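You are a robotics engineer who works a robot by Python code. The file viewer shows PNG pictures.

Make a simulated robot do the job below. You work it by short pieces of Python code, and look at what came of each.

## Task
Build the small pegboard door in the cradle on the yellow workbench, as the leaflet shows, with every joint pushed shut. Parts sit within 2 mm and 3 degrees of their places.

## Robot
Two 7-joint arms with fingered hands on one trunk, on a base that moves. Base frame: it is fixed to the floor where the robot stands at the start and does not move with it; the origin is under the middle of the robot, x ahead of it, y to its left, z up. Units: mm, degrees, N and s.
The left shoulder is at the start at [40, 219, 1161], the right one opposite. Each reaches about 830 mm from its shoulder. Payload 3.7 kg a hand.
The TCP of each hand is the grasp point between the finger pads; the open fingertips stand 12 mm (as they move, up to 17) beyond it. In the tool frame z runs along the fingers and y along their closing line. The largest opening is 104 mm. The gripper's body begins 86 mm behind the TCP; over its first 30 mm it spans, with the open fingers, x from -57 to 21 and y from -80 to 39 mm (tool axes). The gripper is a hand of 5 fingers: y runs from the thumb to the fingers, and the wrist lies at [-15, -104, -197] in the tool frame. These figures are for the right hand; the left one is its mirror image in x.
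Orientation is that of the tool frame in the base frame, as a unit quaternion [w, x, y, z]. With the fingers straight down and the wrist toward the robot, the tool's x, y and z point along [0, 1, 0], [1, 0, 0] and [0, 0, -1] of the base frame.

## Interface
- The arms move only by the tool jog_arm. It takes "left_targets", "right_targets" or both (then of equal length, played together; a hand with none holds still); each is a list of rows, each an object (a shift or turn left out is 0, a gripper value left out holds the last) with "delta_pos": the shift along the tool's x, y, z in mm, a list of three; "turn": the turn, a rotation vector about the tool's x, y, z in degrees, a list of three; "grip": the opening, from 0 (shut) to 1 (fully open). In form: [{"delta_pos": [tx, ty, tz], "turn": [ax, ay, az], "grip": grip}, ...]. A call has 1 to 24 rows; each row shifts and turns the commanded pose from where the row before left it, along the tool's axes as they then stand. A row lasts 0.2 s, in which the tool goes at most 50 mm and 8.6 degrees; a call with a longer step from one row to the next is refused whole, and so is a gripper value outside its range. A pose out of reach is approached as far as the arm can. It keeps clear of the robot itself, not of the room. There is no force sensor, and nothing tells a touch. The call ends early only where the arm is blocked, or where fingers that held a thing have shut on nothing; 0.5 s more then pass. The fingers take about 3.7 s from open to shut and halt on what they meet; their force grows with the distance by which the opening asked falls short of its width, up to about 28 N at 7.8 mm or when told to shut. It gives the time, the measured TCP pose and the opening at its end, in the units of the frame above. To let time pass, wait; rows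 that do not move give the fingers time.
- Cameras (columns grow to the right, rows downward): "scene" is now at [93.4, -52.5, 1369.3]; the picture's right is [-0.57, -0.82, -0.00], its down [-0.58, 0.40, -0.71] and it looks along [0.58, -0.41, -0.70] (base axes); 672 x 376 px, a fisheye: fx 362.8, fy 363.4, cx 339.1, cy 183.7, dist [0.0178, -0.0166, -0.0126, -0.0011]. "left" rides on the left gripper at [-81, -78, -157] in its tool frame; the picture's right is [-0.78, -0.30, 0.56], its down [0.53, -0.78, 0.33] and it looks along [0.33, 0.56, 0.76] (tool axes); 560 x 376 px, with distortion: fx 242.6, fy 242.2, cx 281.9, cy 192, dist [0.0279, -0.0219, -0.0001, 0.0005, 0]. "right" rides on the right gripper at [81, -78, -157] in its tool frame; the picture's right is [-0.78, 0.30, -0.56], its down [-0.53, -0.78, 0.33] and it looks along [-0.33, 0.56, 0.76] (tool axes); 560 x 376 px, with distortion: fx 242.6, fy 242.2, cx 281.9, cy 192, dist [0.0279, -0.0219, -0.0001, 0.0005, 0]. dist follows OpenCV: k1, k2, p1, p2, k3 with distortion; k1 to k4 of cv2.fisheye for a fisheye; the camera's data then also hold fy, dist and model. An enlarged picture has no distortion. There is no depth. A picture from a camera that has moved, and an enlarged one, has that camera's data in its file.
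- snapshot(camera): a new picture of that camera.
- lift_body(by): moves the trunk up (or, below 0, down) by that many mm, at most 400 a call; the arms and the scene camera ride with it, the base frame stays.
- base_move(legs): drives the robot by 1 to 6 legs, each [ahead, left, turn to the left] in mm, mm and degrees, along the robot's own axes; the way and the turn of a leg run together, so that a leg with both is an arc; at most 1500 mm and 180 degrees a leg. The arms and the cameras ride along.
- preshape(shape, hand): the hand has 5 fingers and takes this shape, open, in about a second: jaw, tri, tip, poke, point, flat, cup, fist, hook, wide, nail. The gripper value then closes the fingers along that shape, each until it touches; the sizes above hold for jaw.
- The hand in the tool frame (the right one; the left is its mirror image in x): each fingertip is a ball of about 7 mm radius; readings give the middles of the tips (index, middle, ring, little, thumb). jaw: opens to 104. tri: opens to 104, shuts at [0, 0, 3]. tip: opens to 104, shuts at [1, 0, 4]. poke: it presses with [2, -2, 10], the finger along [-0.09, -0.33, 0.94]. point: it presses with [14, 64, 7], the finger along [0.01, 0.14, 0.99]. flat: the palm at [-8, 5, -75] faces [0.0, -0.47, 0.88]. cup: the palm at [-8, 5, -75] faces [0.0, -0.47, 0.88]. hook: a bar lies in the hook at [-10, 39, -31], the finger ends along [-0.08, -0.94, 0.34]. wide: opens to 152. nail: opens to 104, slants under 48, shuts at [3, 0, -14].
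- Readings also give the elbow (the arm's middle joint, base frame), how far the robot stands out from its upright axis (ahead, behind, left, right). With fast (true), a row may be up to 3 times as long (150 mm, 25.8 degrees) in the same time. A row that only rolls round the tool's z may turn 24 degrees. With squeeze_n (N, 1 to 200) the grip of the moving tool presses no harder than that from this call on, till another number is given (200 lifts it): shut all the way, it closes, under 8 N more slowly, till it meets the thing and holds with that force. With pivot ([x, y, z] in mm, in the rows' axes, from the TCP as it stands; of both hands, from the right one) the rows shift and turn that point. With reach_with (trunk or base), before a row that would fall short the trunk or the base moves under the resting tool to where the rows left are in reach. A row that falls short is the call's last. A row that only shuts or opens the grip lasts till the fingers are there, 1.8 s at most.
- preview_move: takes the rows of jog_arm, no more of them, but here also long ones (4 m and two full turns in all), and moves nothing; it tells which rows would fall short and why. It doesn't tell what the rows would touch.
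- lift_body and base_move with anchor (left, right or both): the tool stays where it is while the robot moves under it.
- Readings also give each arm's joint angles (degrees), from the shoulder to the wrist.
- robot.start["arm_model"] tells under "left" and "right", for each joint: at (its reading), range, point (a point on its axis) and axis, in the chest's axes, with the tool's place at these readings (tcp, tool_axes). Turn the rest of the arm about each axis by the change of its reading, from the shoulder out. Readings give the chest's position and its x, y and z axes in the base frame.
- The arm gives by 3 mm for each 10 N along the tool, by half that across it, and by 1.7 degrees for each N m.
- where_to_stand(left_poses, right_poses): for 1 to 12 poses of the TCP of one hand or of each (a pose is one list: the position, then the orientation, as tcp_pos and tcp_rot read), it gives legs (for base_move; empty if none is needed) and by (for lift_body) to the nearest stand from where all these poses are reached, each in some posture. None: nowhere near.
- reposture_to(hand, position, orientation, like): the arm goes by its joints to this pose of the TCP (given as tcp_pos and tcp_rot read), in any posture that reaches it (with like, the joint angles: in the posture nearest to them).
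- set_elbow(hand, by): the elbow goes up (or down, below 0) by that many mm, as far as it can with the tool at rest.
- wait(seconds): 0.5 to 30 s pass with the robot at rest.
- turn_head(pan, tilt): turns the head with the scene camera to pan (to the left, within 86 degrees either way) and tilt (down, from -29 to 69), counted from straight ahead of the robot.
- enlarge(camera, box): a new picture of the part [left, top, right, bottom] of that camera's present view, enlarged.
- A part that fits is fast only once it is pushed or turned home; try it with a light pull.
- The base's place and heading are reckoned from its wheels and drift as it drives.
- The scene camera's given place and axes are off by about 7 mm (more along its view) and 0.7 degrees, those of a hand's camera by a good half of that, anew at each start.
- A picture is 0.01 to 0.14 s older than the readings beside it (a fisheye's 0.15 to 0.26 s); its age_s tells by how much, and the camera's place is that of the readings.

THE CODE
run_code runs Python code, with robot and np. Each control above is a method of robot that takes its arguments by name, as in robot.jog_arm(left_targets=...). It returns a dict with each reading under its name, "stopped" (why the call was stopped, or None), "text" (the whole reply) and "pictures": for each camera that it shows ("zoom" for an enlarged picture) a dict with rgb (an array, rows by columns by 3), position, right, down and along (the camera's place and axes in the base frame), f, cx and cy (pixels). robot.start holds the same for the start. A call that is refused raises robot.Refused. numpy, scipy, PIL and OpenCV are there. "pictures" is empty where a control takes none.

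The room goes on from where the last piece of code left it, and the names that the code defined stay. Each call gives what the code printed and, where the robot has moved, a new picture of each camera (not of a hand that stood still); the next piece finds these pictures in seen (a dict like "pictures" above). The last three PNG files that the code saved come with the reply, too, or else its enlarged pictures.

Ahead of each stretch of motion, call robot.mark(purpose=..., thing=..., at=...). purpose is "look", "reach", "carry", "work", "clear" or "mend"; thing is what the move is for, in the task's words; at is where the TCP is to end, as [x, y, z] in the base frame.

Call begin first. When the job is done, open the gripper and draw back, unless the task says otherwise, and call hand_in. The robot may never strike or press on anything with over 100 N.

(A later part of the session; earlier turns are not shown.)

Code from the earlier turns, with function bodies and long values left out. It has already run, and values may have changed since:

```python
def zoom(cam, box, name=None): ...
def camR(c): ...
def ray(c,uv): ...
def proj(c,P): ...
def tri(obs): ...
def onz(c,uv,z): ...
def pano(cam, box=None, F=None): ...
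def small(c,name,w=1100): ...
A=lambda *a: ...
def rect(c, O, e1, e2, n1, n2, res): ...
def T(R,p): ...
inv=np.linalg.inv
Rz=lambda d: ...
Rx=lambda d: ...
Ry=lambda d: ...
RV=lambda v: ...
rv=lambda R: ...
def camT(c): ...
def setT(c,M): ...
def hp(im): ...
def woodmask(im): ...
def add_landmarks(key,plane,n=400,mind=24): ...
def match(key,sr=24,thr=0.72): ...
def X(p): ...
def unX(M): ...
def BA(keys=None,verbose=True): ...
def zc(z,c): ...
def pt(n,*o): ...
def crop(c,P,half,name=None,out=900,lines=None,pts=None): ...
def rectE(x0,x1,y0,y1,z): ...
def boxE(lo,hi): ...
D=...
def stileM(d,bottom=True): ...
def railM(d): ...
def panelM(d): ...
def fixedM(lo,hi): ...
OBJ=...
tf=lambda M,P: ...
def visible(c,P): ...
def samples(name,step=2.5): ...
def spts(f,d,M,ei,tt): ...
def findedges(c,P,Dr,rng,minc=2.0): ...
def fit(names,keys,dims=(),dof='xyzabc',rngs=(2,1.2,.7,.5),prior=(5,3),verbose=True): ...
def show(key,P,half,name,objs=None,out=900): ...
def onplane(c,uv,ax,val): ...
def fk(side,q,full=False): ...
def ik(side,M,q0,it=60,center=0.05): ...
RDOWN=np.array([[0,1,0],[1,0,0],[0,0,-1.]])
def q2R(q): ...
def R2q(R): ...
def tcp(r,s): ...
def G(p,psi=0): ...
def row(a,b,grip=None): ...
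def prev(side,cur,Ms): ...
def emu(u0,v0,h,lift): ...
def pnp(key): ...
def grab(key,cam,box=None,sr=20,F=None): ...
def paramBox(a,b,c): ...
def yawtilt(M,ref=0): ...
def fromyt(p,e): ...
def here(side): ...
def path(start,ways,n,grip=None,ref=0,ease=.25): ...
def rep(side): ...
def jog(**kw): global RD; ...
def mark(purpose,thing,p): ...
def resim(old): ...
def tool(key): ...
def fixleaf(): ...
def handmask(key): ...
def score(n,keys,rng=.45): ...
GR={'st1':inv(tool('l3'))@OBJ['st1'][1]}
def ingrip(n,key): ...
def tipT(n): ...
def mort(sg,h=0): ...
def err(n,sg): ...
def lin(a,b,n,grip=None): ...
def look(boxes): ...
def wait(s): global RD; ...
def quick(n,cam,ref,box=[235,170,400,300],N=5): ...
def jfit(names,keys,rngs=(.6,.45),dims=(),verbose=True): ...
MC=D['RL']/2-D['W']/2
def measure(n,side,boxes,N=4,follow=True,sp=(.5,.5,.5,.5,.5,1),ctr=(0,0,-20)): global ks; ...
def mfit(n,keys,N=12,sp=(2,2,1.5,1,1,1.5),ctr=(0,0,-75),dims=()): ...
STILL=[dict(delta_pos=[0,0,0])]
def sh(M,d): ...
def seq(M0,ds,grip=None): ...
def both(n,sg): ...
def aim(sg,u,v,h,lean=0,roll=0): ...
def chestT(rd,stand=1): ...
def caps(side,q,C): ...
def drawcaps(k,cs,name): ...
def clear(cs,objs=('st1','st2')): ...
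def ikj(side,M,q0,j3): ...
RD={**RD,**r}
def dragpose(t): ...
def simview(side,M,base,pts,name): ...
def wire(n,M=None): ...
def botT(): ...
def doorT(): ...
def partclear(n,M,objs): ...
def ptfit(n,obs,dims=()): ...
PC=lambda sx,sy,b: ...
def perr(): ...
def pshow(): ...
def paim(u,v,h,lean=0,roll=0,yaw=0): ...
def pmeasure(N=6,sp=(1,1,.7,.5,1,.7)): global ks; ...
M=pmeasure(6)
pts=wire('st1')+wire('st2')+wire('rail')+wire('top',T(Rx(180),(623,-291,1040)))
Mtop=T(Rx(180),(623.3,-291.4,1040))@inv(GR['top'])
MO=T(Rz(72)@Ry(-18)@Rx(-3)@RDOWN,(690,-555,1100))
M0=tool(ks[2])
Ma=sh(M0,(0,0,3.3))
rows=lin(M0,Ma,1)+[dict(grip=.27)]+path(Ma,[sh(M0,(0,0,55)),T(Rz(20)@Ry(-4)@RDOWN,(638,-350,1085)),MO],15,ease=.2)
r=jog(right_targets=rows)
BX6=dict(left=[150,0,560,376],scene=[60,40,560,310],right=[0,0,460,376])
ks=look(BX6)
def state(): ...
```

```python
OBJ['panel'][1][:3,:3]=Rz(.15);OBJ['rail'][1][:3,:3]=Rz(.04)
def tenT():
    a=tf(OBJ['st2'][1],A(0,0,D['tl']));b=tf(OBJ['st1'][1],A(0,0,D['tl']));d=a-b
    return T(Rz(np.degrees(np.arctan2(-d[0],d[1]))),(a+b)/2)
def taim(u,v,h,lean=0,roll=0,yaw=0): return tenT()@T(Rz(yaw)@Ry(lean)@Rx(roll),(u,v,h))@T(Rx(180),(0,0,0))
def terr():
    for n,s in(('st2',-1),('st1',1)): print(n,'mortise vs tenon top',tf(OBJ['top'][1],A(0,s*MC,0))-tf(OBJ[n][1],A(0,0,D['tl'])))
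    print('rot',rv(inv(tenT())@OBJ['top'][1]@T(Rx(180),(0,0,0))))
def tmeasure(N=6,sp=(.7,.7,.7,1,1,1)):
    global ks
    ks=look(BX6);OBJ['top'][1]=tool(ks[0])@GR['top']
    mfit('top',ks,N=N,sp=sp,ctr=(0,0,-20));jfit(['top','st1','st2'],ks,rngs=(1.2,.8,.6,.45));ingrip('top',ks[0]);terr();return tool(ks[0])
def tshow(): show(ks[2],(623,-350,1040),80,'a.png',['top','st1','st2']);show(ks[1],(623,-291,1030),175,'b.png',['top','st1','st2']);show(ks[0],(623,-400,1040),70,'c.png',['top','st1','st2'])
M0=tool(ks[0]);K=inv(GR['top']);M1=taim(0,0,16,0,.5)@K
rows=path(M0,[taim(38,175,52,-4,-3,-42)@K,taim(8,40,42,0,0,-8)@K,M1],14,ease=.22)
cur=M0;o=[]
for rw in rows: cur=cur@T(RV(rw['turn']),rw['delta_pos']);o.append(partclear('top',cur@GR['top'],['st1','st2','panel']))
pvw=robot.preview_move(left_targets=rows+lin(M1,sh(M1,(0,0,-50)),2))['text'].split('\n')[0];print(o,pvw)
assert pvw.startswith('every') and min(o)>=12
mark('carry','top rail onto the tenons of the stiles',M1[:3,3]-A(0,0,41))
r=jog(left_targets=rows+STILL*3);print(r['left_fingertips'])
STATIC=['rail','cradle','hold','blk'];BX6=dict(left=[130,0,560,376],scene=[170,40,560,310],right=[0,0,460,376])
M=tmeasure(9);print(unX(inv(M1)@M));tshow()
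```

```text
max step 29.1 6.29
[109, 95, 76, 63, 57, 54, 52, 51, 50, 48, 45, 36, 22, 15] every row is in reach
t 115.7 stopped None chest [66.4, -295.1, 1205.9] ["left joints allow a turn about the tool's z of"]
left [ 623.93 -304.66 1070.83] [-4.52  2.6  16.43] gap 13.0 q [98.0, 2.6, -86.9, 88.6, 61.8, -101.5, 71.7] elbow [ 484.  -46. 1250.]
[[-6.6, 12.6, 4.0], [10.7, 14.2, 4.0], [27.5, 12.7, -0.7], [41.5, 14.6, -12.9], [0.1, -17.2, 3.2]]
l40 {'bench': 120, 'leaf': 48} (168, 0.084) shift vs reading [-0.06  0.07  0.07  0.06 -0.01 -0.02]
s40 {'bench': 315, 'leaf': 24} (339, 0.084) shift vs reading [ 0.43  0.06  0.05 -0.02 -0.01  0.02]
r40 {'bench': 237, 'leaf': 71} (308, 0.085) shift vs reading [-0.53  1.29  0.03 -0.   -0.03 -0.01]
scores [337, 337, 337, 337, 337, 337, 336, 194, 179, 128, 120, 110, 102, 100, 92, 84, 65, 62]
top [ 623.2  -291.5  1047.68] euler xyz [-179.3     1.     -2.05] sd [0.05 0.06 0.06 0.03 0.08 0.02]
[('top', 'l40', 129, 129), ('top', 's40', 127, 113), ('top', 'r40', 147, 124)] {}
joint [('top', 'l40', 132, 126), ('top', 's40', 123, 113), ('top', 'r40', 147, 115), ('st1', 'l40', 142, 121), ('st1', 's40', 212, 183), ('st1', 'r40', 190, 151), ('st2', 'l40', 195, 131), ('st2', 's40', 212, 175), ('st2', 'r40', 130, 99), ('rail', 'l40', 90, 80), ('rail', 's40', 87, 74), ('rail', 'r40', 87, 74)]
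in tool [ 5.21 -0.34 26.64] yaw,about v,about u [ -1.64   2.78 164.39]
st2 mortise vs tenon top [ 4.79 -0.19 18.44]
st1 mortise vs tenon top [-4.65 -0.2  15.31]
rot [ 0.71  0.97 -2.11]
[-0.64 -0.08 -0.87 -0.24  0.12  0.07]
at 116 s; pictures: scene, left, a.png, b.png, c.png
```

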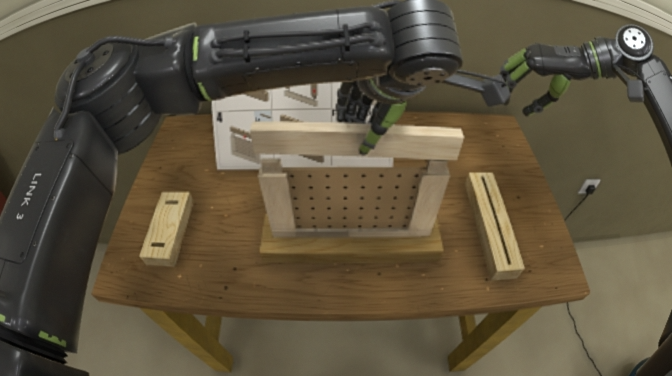

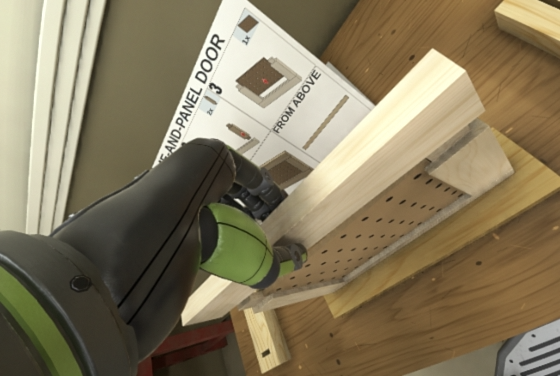

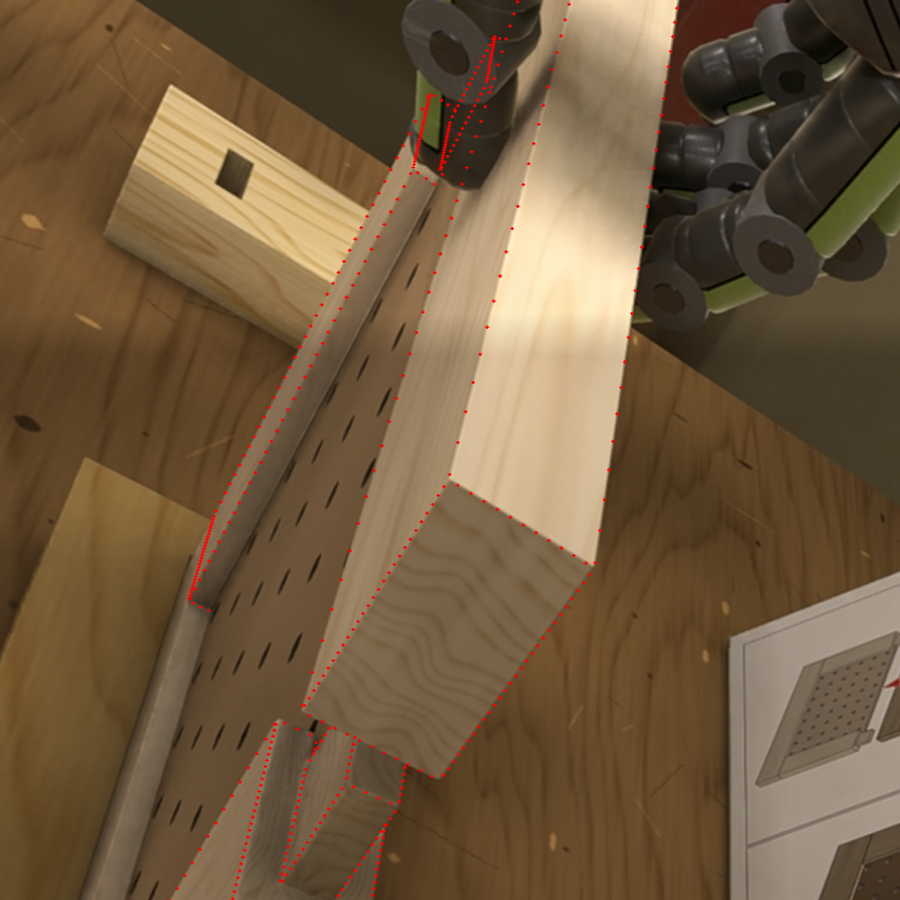

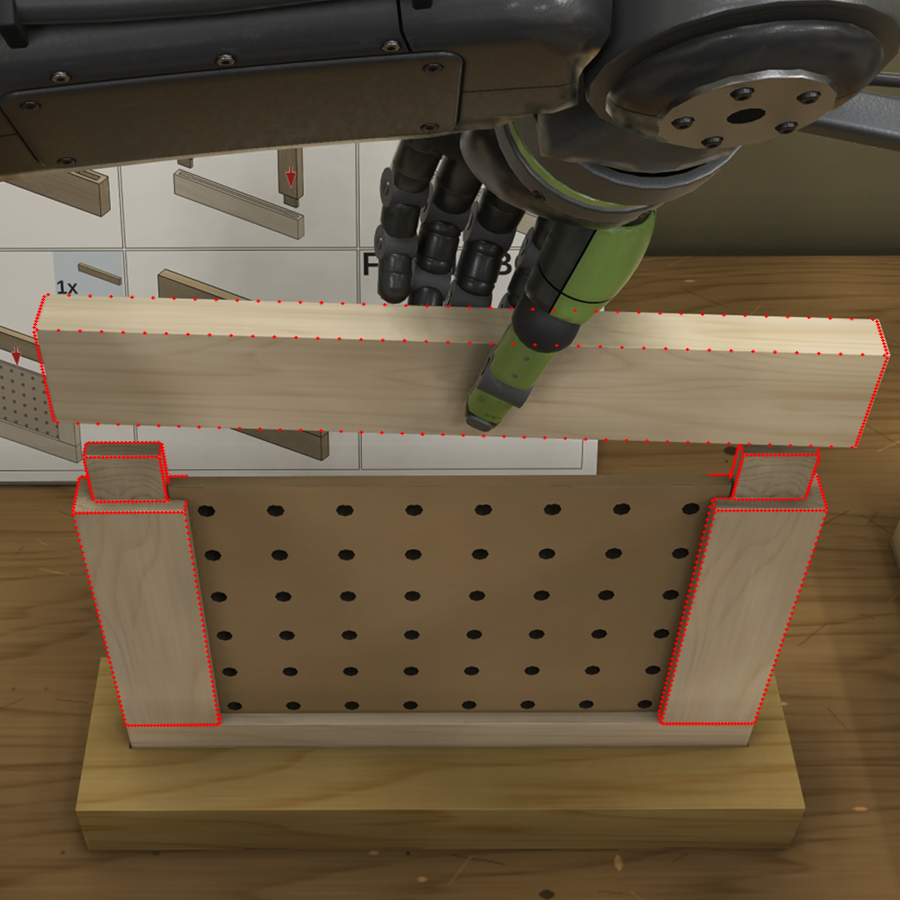

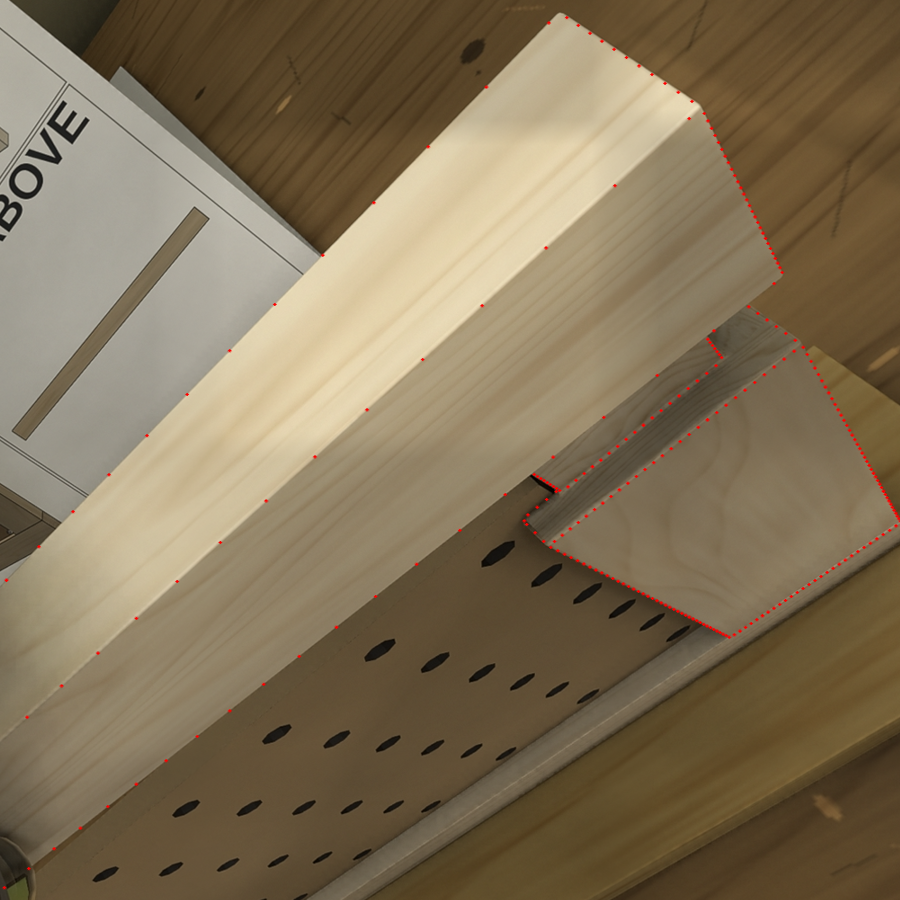

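```python
M0=tool(ks[0]);M1=taim(0,0,4,0,.8)@inv(GR['top'])
r=jog(left_targets=lin(M0,M1,3)+STILL*2);print(r['left_fingertips'])
M=tmeasure();print(unX(inv(M1)@M));tshow()
```

```text
t 116.8 stopped None chest [66.4, -295.3, 1205.9] ["left joints allow a turn about the tool's z of"]
left [ 624.85 -301.43 1058.53] [-2.35  2.5  16.35] gap 13.0 q [96.7, 2.3, -88.0, 89.0, 60.4, -102.0, 74.5] elbow [ 490.  -48. 1245.]
[[-6.6, 12.6, 4.0], [10.7, 14.2, 4.0], [27.1, 13.7, -0.7], [41.5, 14.6, -12.9], [0.1, -17.2, 3.2]]
l41 {'bench': 113, 'leaf': 50} (163, 0.075) shift vs reading [-1.39 -0.59 -0.24 -0.14  0.01  0.07]
s41 {'bench': 302, 'leaf': 20} (322, 0.084) shift vs reading [ 0.04  0.07  0.07 -0.02  0.01  0.01]
r41 {'bench': 244, 'leaf': 71} (315, 0.087) shift vs reading [-0.45  1.26 -0.05 -0.01 -0.03 -0.01]
scores [336, 336, 336, 336, 336, 336, 336, 336, 336, 336, 336, 336, 323, 82, 72]
top [ 622.41 -290.44 1034.93] euler xyz [-179.31    0.51   -0.  ] sd [0.05 0.05 0.07 0.03 0.09 0.02]
[('top', 'l41', 130, 129), ('top', 's41', 155, 138), ('top', 'r41', 130, 110)] {}
joint [('top', 'l41', 130, 125), ('top', 's41', 155, 133), ('top', 'r41', 131, 99), ('st1', 'l41', 139, 122), ('st1', 's41', 196, 174), ('st1', 'r41', 174, 144), ('st2', 'l41', 121, 105), ('st2', 's41', 143, 120), ('st2', 'r41', 76, 69), ('rail', 'l41', 90, 82), ('rail', 's41', 87, 77), ('rail', 'r41', 88, 74)]
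in tool [ 5.21 -0.36 26.58] yaw,about v,about u [ -1.59   2.74 164.33]
st2 mortise vs tenon top [-0.53  0.89  5.74]
st1 mortise vs tenon top [-0.85  0.77  2.6 ]
rot [ 0.66  0.49 -0.07]
[ 0.84 -0.46  0.3   0.42 -0.09  0.13]
at 117 s; pictures: scene, left, a.png, b.png, c.png
```

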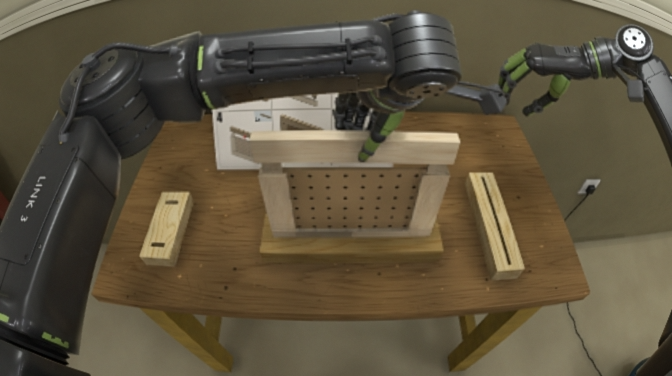

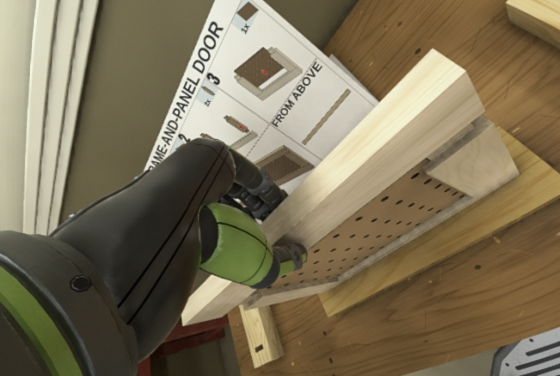

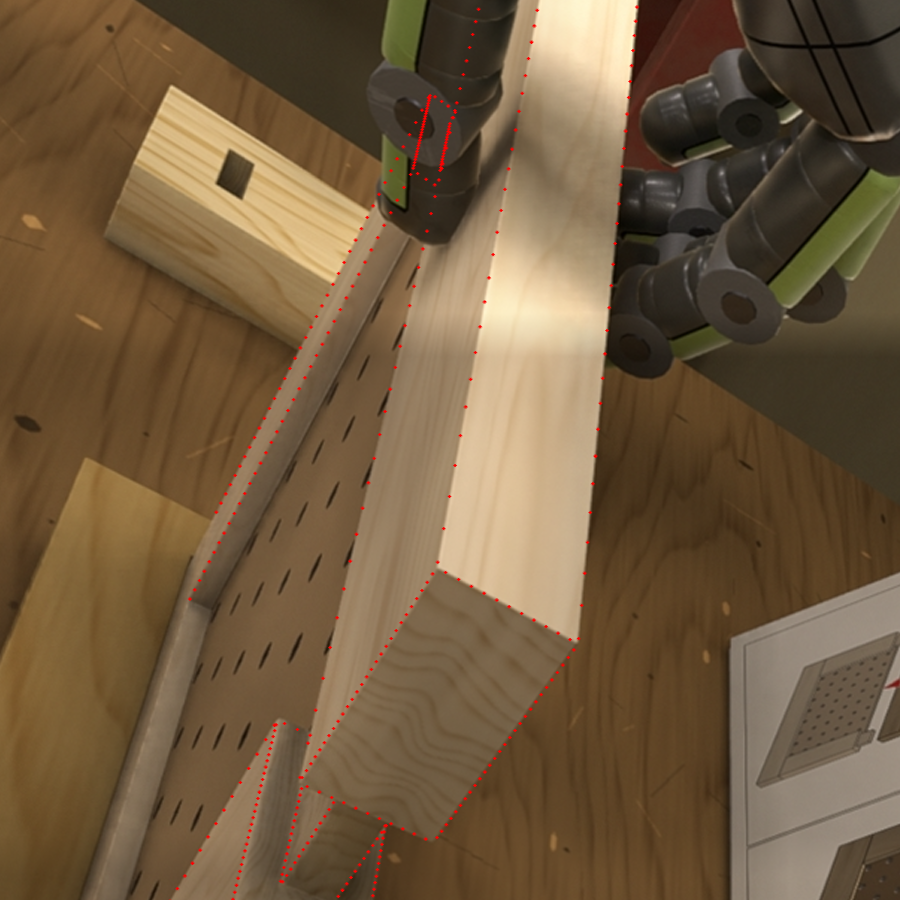

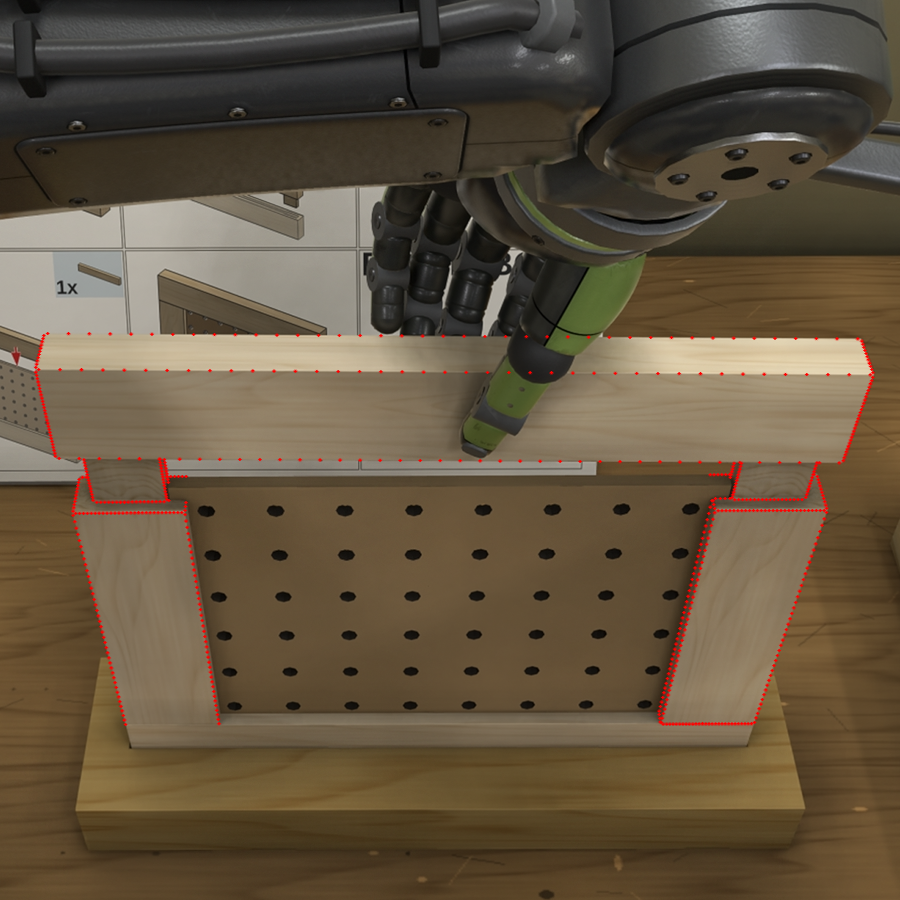

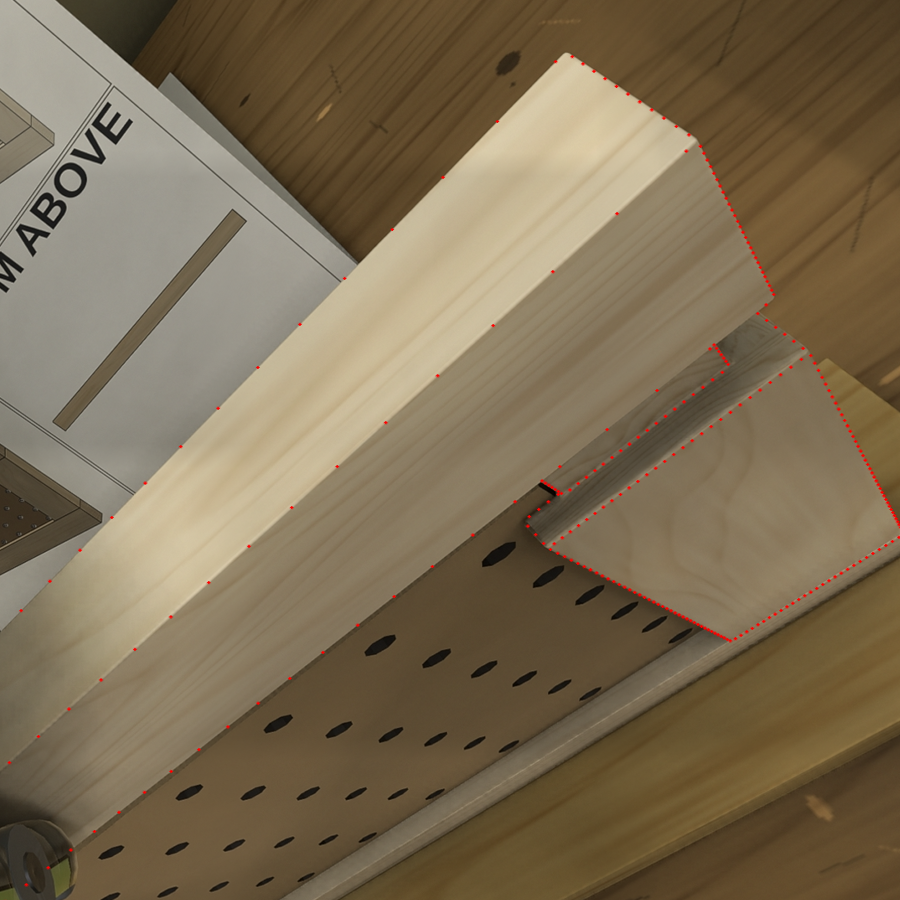

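```python
M0=tool(ks[0])
r=jog(left_targets=seq(M0,[(.7,-.8,-1.8),(.8,-.8,-4),(.8,-.8,-6.5),(.8,-.8,-9.5)])+STILL*2);print(r['left_fingertips'])
M=tmeasure();print(M[:3,3]-M0[:3,3]);tshow();state()
```

```text
t 118.1 stopped None chest [66.4, -295.3, 1205.9] ["left joints allow a turn about the tool's z of"]
left [ 625.41 -304.79 1049.03] [-2.45  2.5  16.52] gap 13.0 q [95.8, 2.3, -88.6, 89.1, 59.6, -101.4, 74.9] elbow [ 488.  -49. 1240.]
[[-6.6, 12.6, 4.0], [10.7, 14.2, 4.0], [27.1, 13.7, -0.7], [41.5, 14.6, -12.9], [0.1, -17.2, 3.2]]
l42 {'bench': 111, 'leaf': 52} (163, 0.072) shift vs reading [-0.47 -0.01 -1.08 -0.03  0.04  0.02]
s42 {'bench': 300, 'leaf': 18} (318, 0.081) shift vs reading [ 0.06  0.08  0.04 -0.02  0.01  0.01]
r42 {'bench': 230, 'leaf': 71} (301, 0.087) shift vs reading [-0.44  1.26 -0.07 -0.01 -0.03 -0.01]
scores [342, 342, 342, 342, 342, 342, 342, 342, 342, 342, 342, 342, 99, 89, 80]
top [ 623.05 -291.04 1025.61] euler xyz [-179.98    0.53    0.09] sd [0.05 0.05 0.08 0.04 0.08 0.02]
[('top', 'l42', 133, 126), ('top', 's42', 156, 145), ('top', 'r42', 129, 109)] {}
joint [('top', 'l42', 135, 127), ('top', 's42', 156, 143), ('top', 'r42', 129, 101), ('st1', 'l42', 133, 119), ('st1', 's42', 181, 157), ('st1', 'r42', 159, 130), ('st2', 'l42', 119, 101), ('st2', 's42', 133, 114), ('st2', 'r42', 71, 64), ('rail', 'l42', 89, 78), ('rail', 's42', 91, 83), ('rail', 'r42', 88, 76)]
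in tool [ 4.86 -0.39 26.65] yaw,about v,about u [ -1.65   2.66 163.63]
st2 mortise vs tenon top [-0.05  0.21 -5.21]
st1 mortise vs tenon top [-0.01 -0.   -5.22]
rot [-0.02  0.57  0.01]
[ 0.67 -0.36 -9.22]
rail [ 622.92 -291.3   855.86    0.      0.      0.04]
st1 [ 623.3  -418.83 1005.52   -0.03    0.1    -0.03]
st2 [ 623.07 -163.5  1005.42    0.03   -0.      0.33]
panel [ 623.03 -291.15 1012.72    0.      0.      0.15]
top [ 623.18 -291.06 1025.44   -0.02    0.57    0.07]
at 118 s; pictures: scene, left, a.png, b.png, c.png
```

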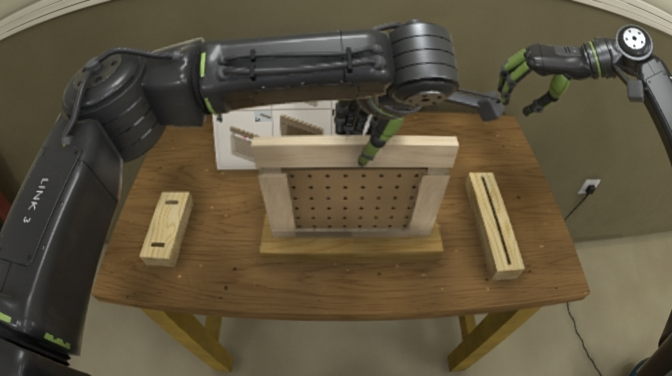

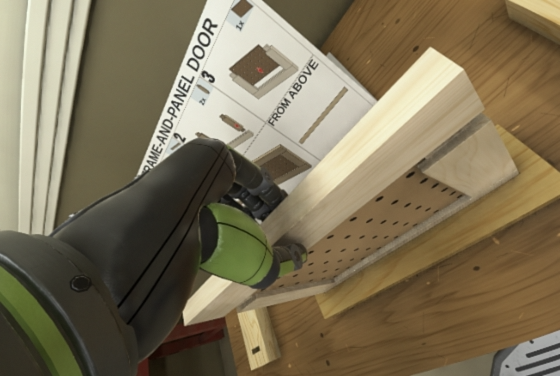

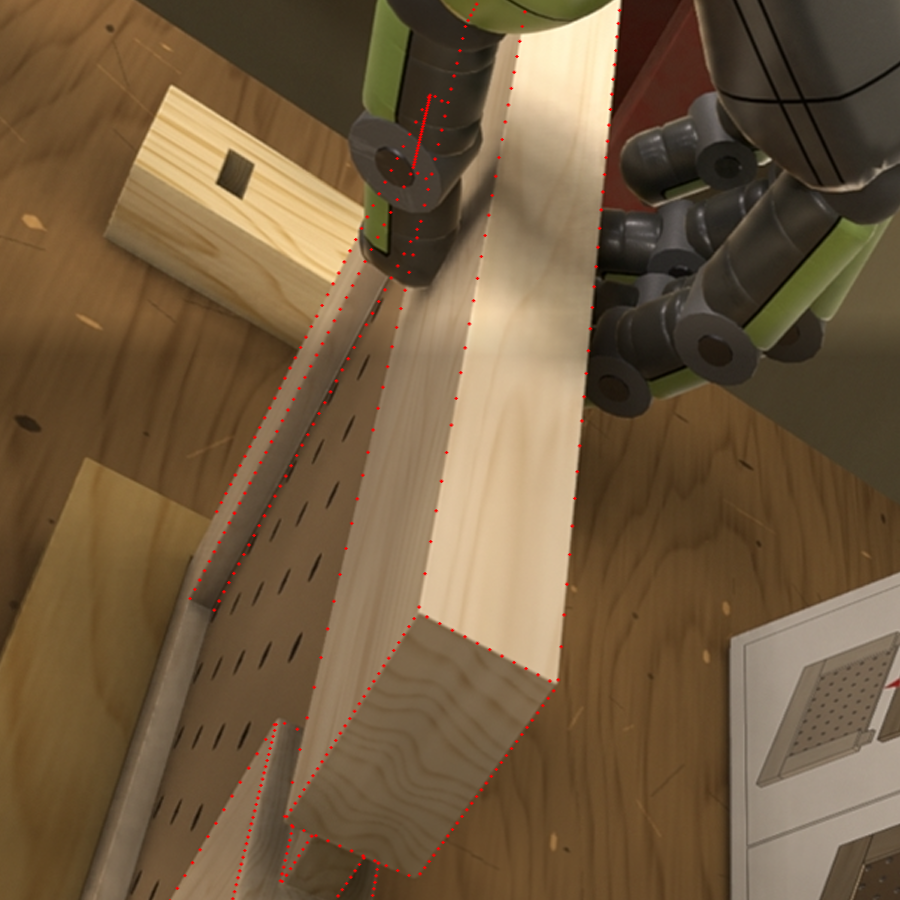

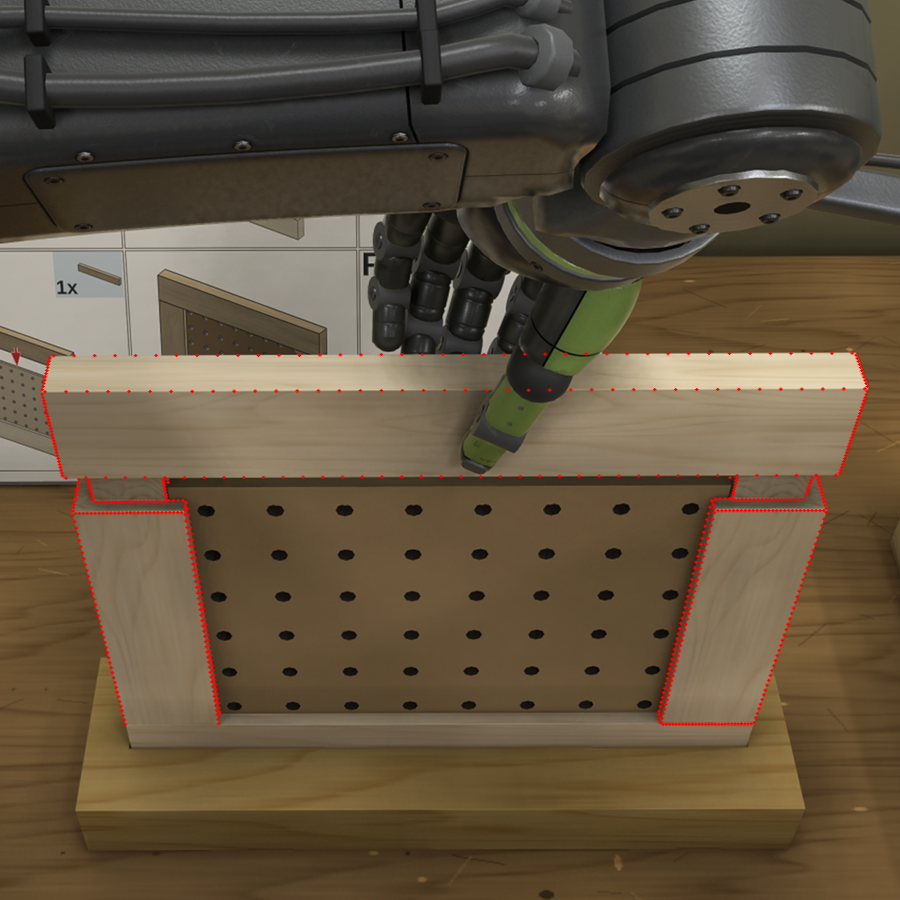

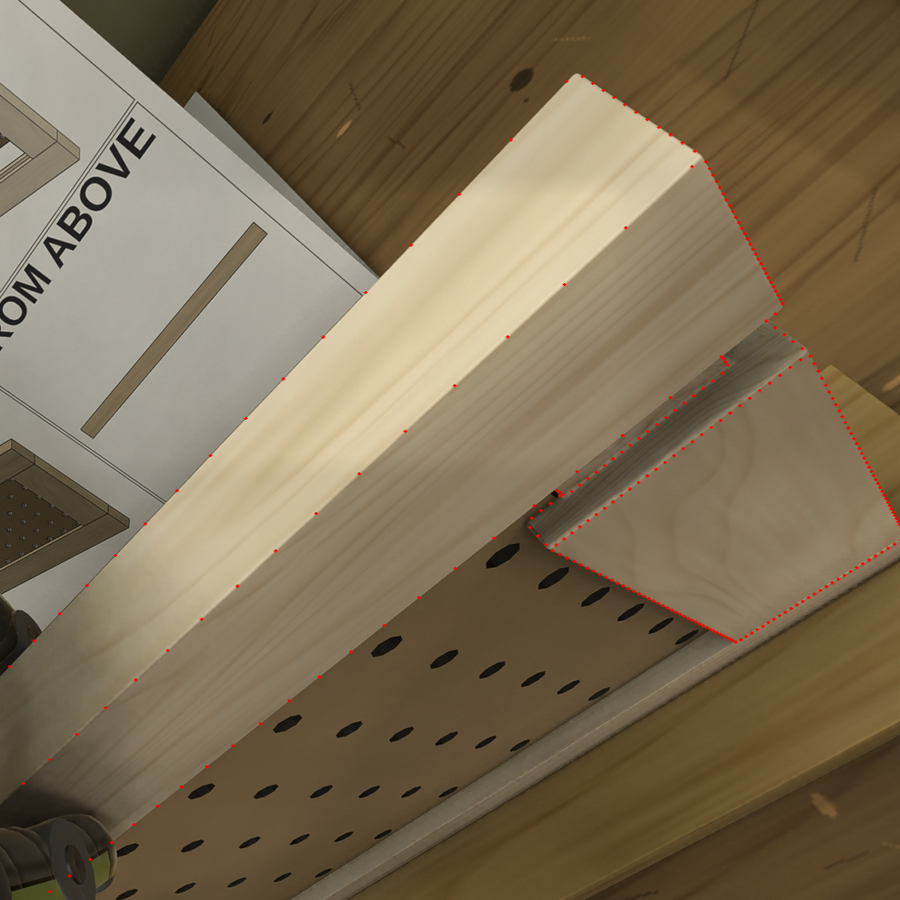

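```python
print(ks)
np.set_printoptions(precision=2, suppress=True)
print(here('left')); print(tool(ks[0])); print(terr())
```

```text
['l42', 's42', 'r42']
[[   0.04    1.     -0.04  625.41]
 [   0.96   -0.03    0.28 -304.79]
 [   0.28   -0.05   -0.96 1049.03]
 [   0.      0.      0.      1.  ]]
[[   0.04    1.     -0.05  624.59]
 [   0.96   -0.03    0.28 -303.27]
 [   0.28   -0.06   -0.96 1049.58]
 [   0.      0.      0.      1.  ]]
st2 mortise vs tenon top [-0.05  0.21 -5.21]
st1 mortise vs tenon top [-0.01 -0.   -5.22]
rot [-0.02  0.57  0.01]
None
at 118 s; pictures: none, as the robot has not moved
```

```python
M=here('left')
mark('work','top rail',M[:3,3]+A(0,0,-26))
jog(left_targets=seq(M,[(0,0,-2),(0,0,-5),(0,0,-8),(0,0,-10)])+STILL*2)
Mt=tmeasure(); print(Mt[:3,3], here('left')[:3,3]); state(); tshow()
```

```text
t 119.4 stopped None chest [66.4, -295.3, 1205.9] ["left joints allow a turn about the tool's z of"]
left [ 623.84 -303.13 1039.33] [-2.47  2.66 16.5 ] gap 13.1 q [94.8, 2.4, -89.3, 89.4, 58.7, -100.9, 75.5] elbow [ 490.  -44. 1234.]
l43 {'bench': 104, 'leaf': 54} (158, 0.073) shift vs reading [-0.1   1.06 -1.48 -0.01  0.05  0.1 ]
s43 {'bench': 296, 'leaf': 20} (316, 0.079) shift vs reading [ 0.1   0.1   0.05 -0.01  0.01  0.01]
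r43 {'bench': 234, 'leaf': 71} (305, 0.088) shift vs reading [-0.51  1.22 -0.08 -0.01 -0.03 -0.01]
scores [369, 369, 369, 369, 369, 369, 369, 369, 369, 369, 369, 369, 369, 83, 63]
top [ 622.76 -290.55 1015.39] euler xyz [-179.58    0.48    0.11] sd [0.05 0.04 0.06 0.03 0.07 0.02]
[('top', 'l43', 133, 133), ('top', 's43', 154, 151), ('top', 'r43', 127, 119)] {}
joint [('top', 'l43', 135, 132), ('top', 's43', 155, 149), ('top', 'r43', 128, 105), ('st1', 'l43', 115, 102), ('st1', 's43', 171, 161), ('st1', 'r43', 147, 105), ('st2', 'l43', 122, 100), ('st2', 's43', 135, 123), ('st2', 'r43', 79, 63), ('rail', 'l43', 92, 80), ('rail', 's43', 90, 69), ('rail', 'r43', 88, 74)]
in tool [ 5.04 -0.36 26.6 ] yaw,about v,about u [ -1.71   2.71 164.07]
st2 mortise vs tenon top [ -0.45   0.5  -15.46]
st1 mortise vs tenon top [ -0.13   0.09 -17.46]
rot [0.43 0.51 0.07]
[ 624.22 -302.94 1039.33] [ 623.84 -303.13 1039.33]
rail [ 622.92 -291.3   855.86    0.      0.      0.04]
st1 [ 623.18 -418.47 1006.6    -0.13    0.09   -0.19]
st2 [ 623.05 -163.32 1006.52    0.      0.      0.35]
panel [ 623.03 -291.15 1012.72    0.      0.      0.15]
top [ 622.84 -290.58 1015.28    0.43    0.51    0.11]
at 119 s; pictures: scene, left, a.png, b.png, c.png
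```

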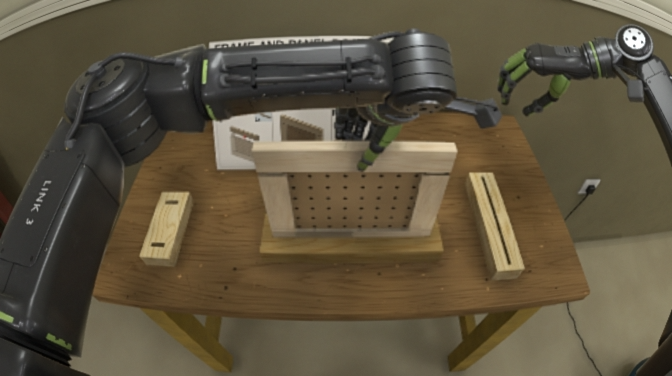

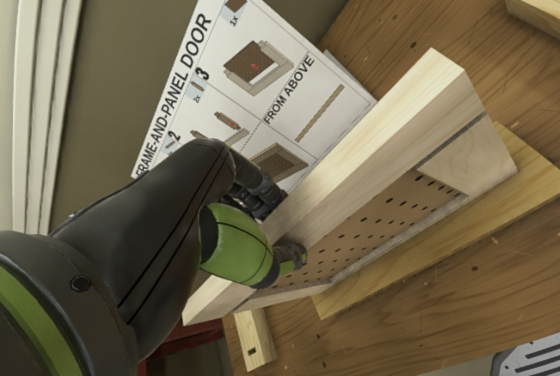

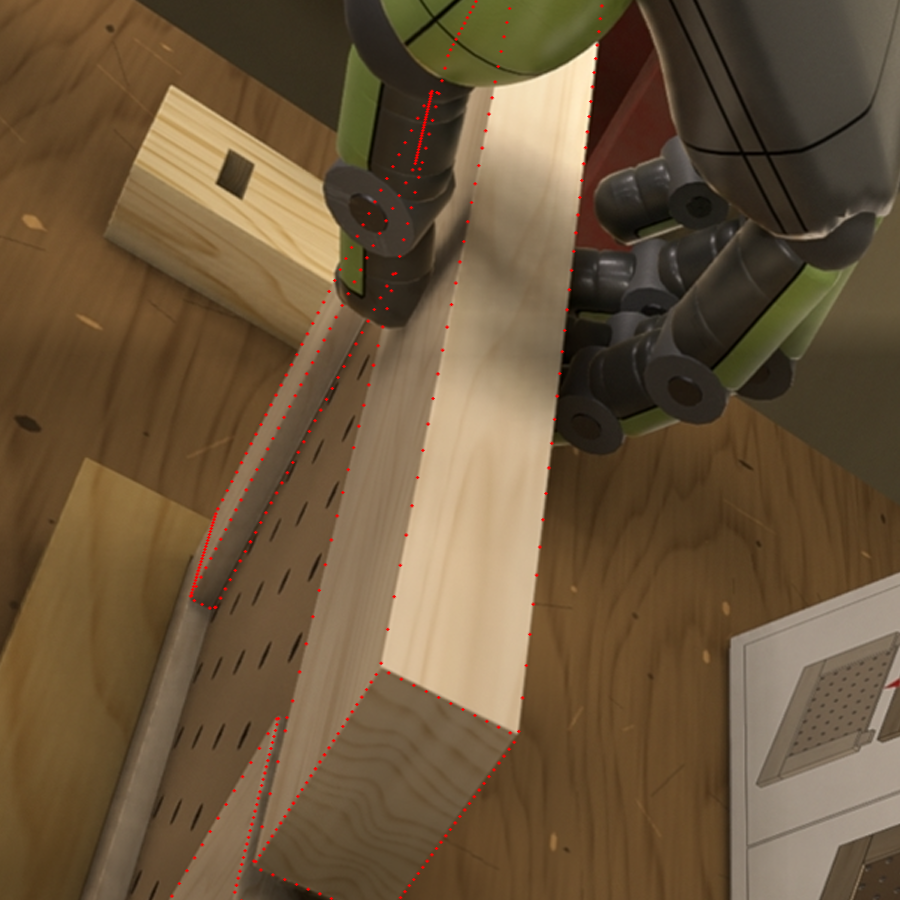

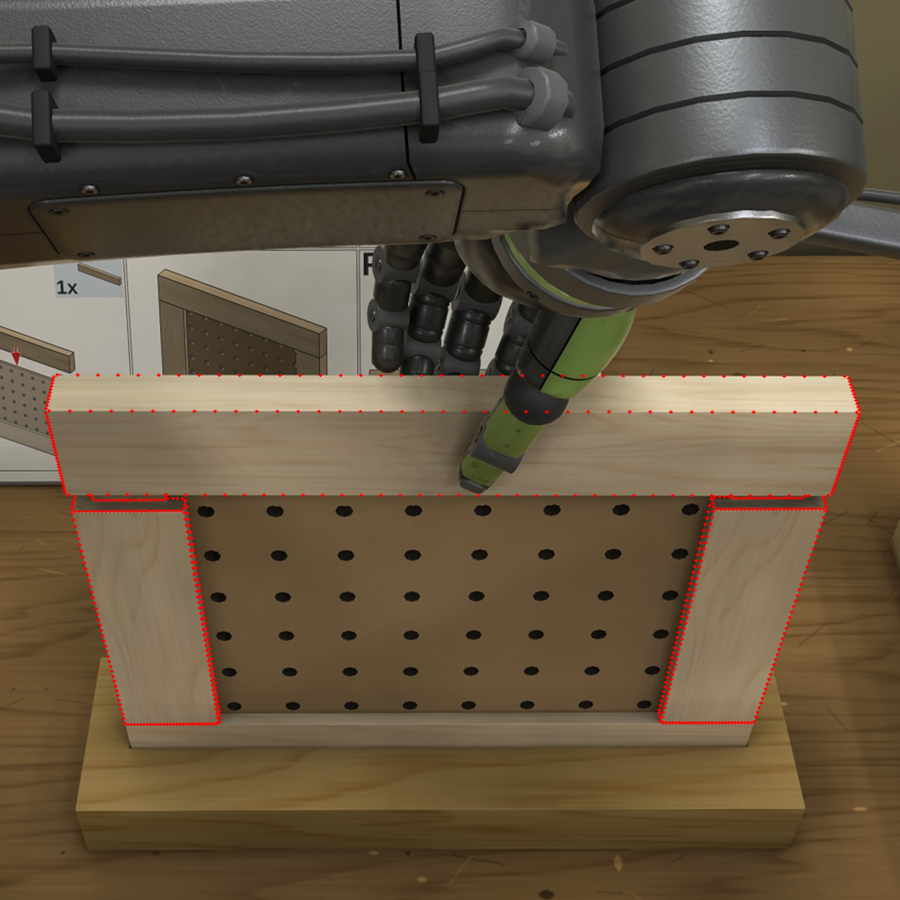

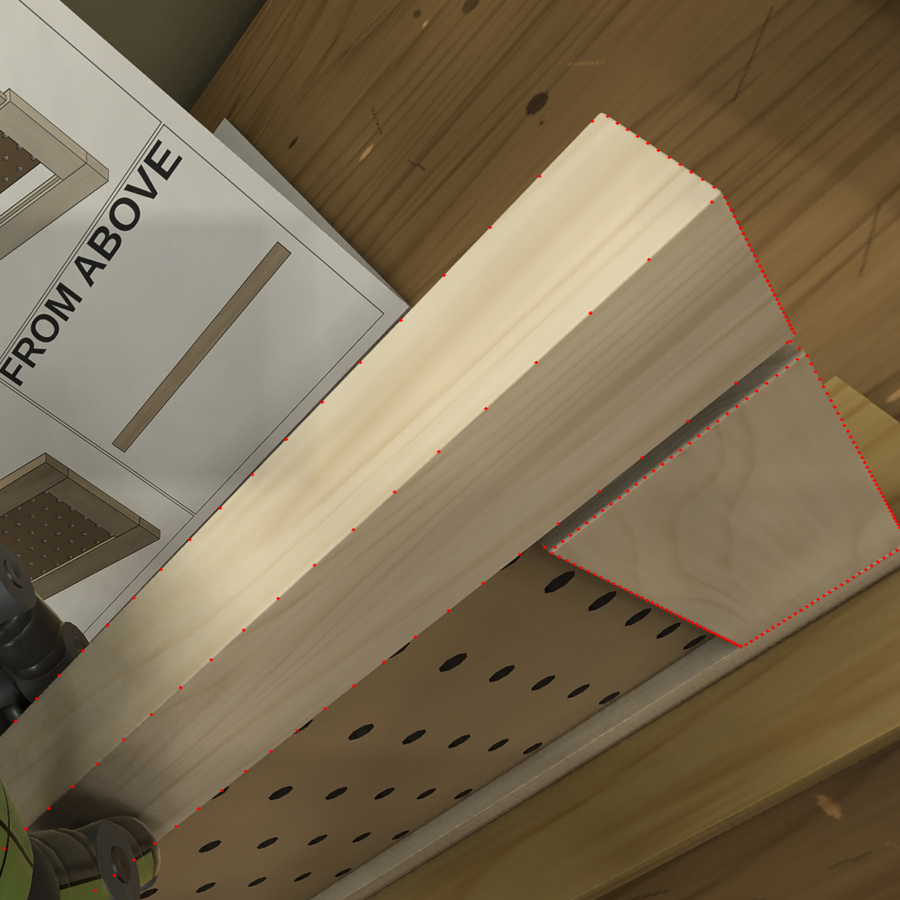

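```python
M=here('left')
mark('work','top rail',M[:3,3]+A(0,0,-10))
jog(left_targets=seq(M,[(0,0,-2),(0,0,-4),(0,0,-6.5),(0,0,-9),(0,0,-11.5),(0,0,-14),(0,0,-16)],grip=0)+STILL*2,squeeze_n=22)
Mt=tmeasure(); print(Mt[:3,3], here('left')[:3,3]); state(); tshow()
```

```text
t 121.3 stopped None chest [65.7, -294.9, 1206.8] ["left joints allow a turn about the tool's z of"]
left [ 625.97 -302.58 1027.83] [-2.33  2.34 16.36] gap 12.3 q [93.6, 2.3, -90.0, 89.1, 57.4, -100.0, 75.8] elbow [ 491.  -49. 1228.]
l44 {'bench': 105, 'leaf': 56} (161, 0.075) shift vs reading [-0.32  0.66 -1.19 -0.    0.11  0.06]
s44 {'bench': 288, 'leaf': 31} (319, 0.085) shift vs reading [ 0.16 -0.14  0.08 -0.02  0.01  0.01]
r44 {'bench': 229, 'leaf': 71} (300, 0.085) shift vs reading [ 0.1   1.58 -0.13  0.01 -0.03  0.02]
scores [358, 358, 358, 358, 358, 358, 358, 358, 358, 358, 358, 358, 104, 86, 77]
top [ 624.2  -290.96 1006.57] euler xyz [-179.95    0.45    0.21] sd [0.05 0.04 0.07 0.04 0.08 0.02]
[('top', 'l44', 129, 126), ('top', 's44', 151, 149), ('top', 'r44', 124, 107)] {}
joint [('top', 'l44', 131, 121), ('top', 's44', 153, 146), ('top', 'r44', 125, 105), ('st1', 'l44', 114, 111), ('st1', 's44', 133, 129), ('st1', 'r44', 143, 124), ('st2', 'l44', 97, 93), ('st2', 's44', 96, 89), ('st2', 'r44', 52, 50), ('rail', 'l44', 92, 84), ('rail', 's44', 91, 77), ('rail', 'r44', 93, 83)]
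in tool [ 5.94 -0.26 25.46] yaw,about v,about u [ -1.85   2.45 163.76]
st2 mortise vs tenon top [ -0.45   0.16 -23.83]
st1 mortise vs tenon top [  0.02   0.06 -24.16]
rot [0.03 0.46 0.11]
[ 625.23 -303.83 1029.24] [ 625.97 -302.58 1027.83]
rail [ 622.92 -291.3   855.86    0.      0.      0.04]
st1 [ 624.41 -418.79 1005.4    -0.02    0.49   -0.14]
st2 [ 624.04 -163.38 1005.23    0.      0.35    0.5 ]
panel [ 623.03 -291.15 1012.72    0.      0.      0.15]
top [ 624.19 -290.97 1006.51    0.03    0.46    0.2 ]
at 121 s; pictures: scene, left, a.png, b.png, c.png
```

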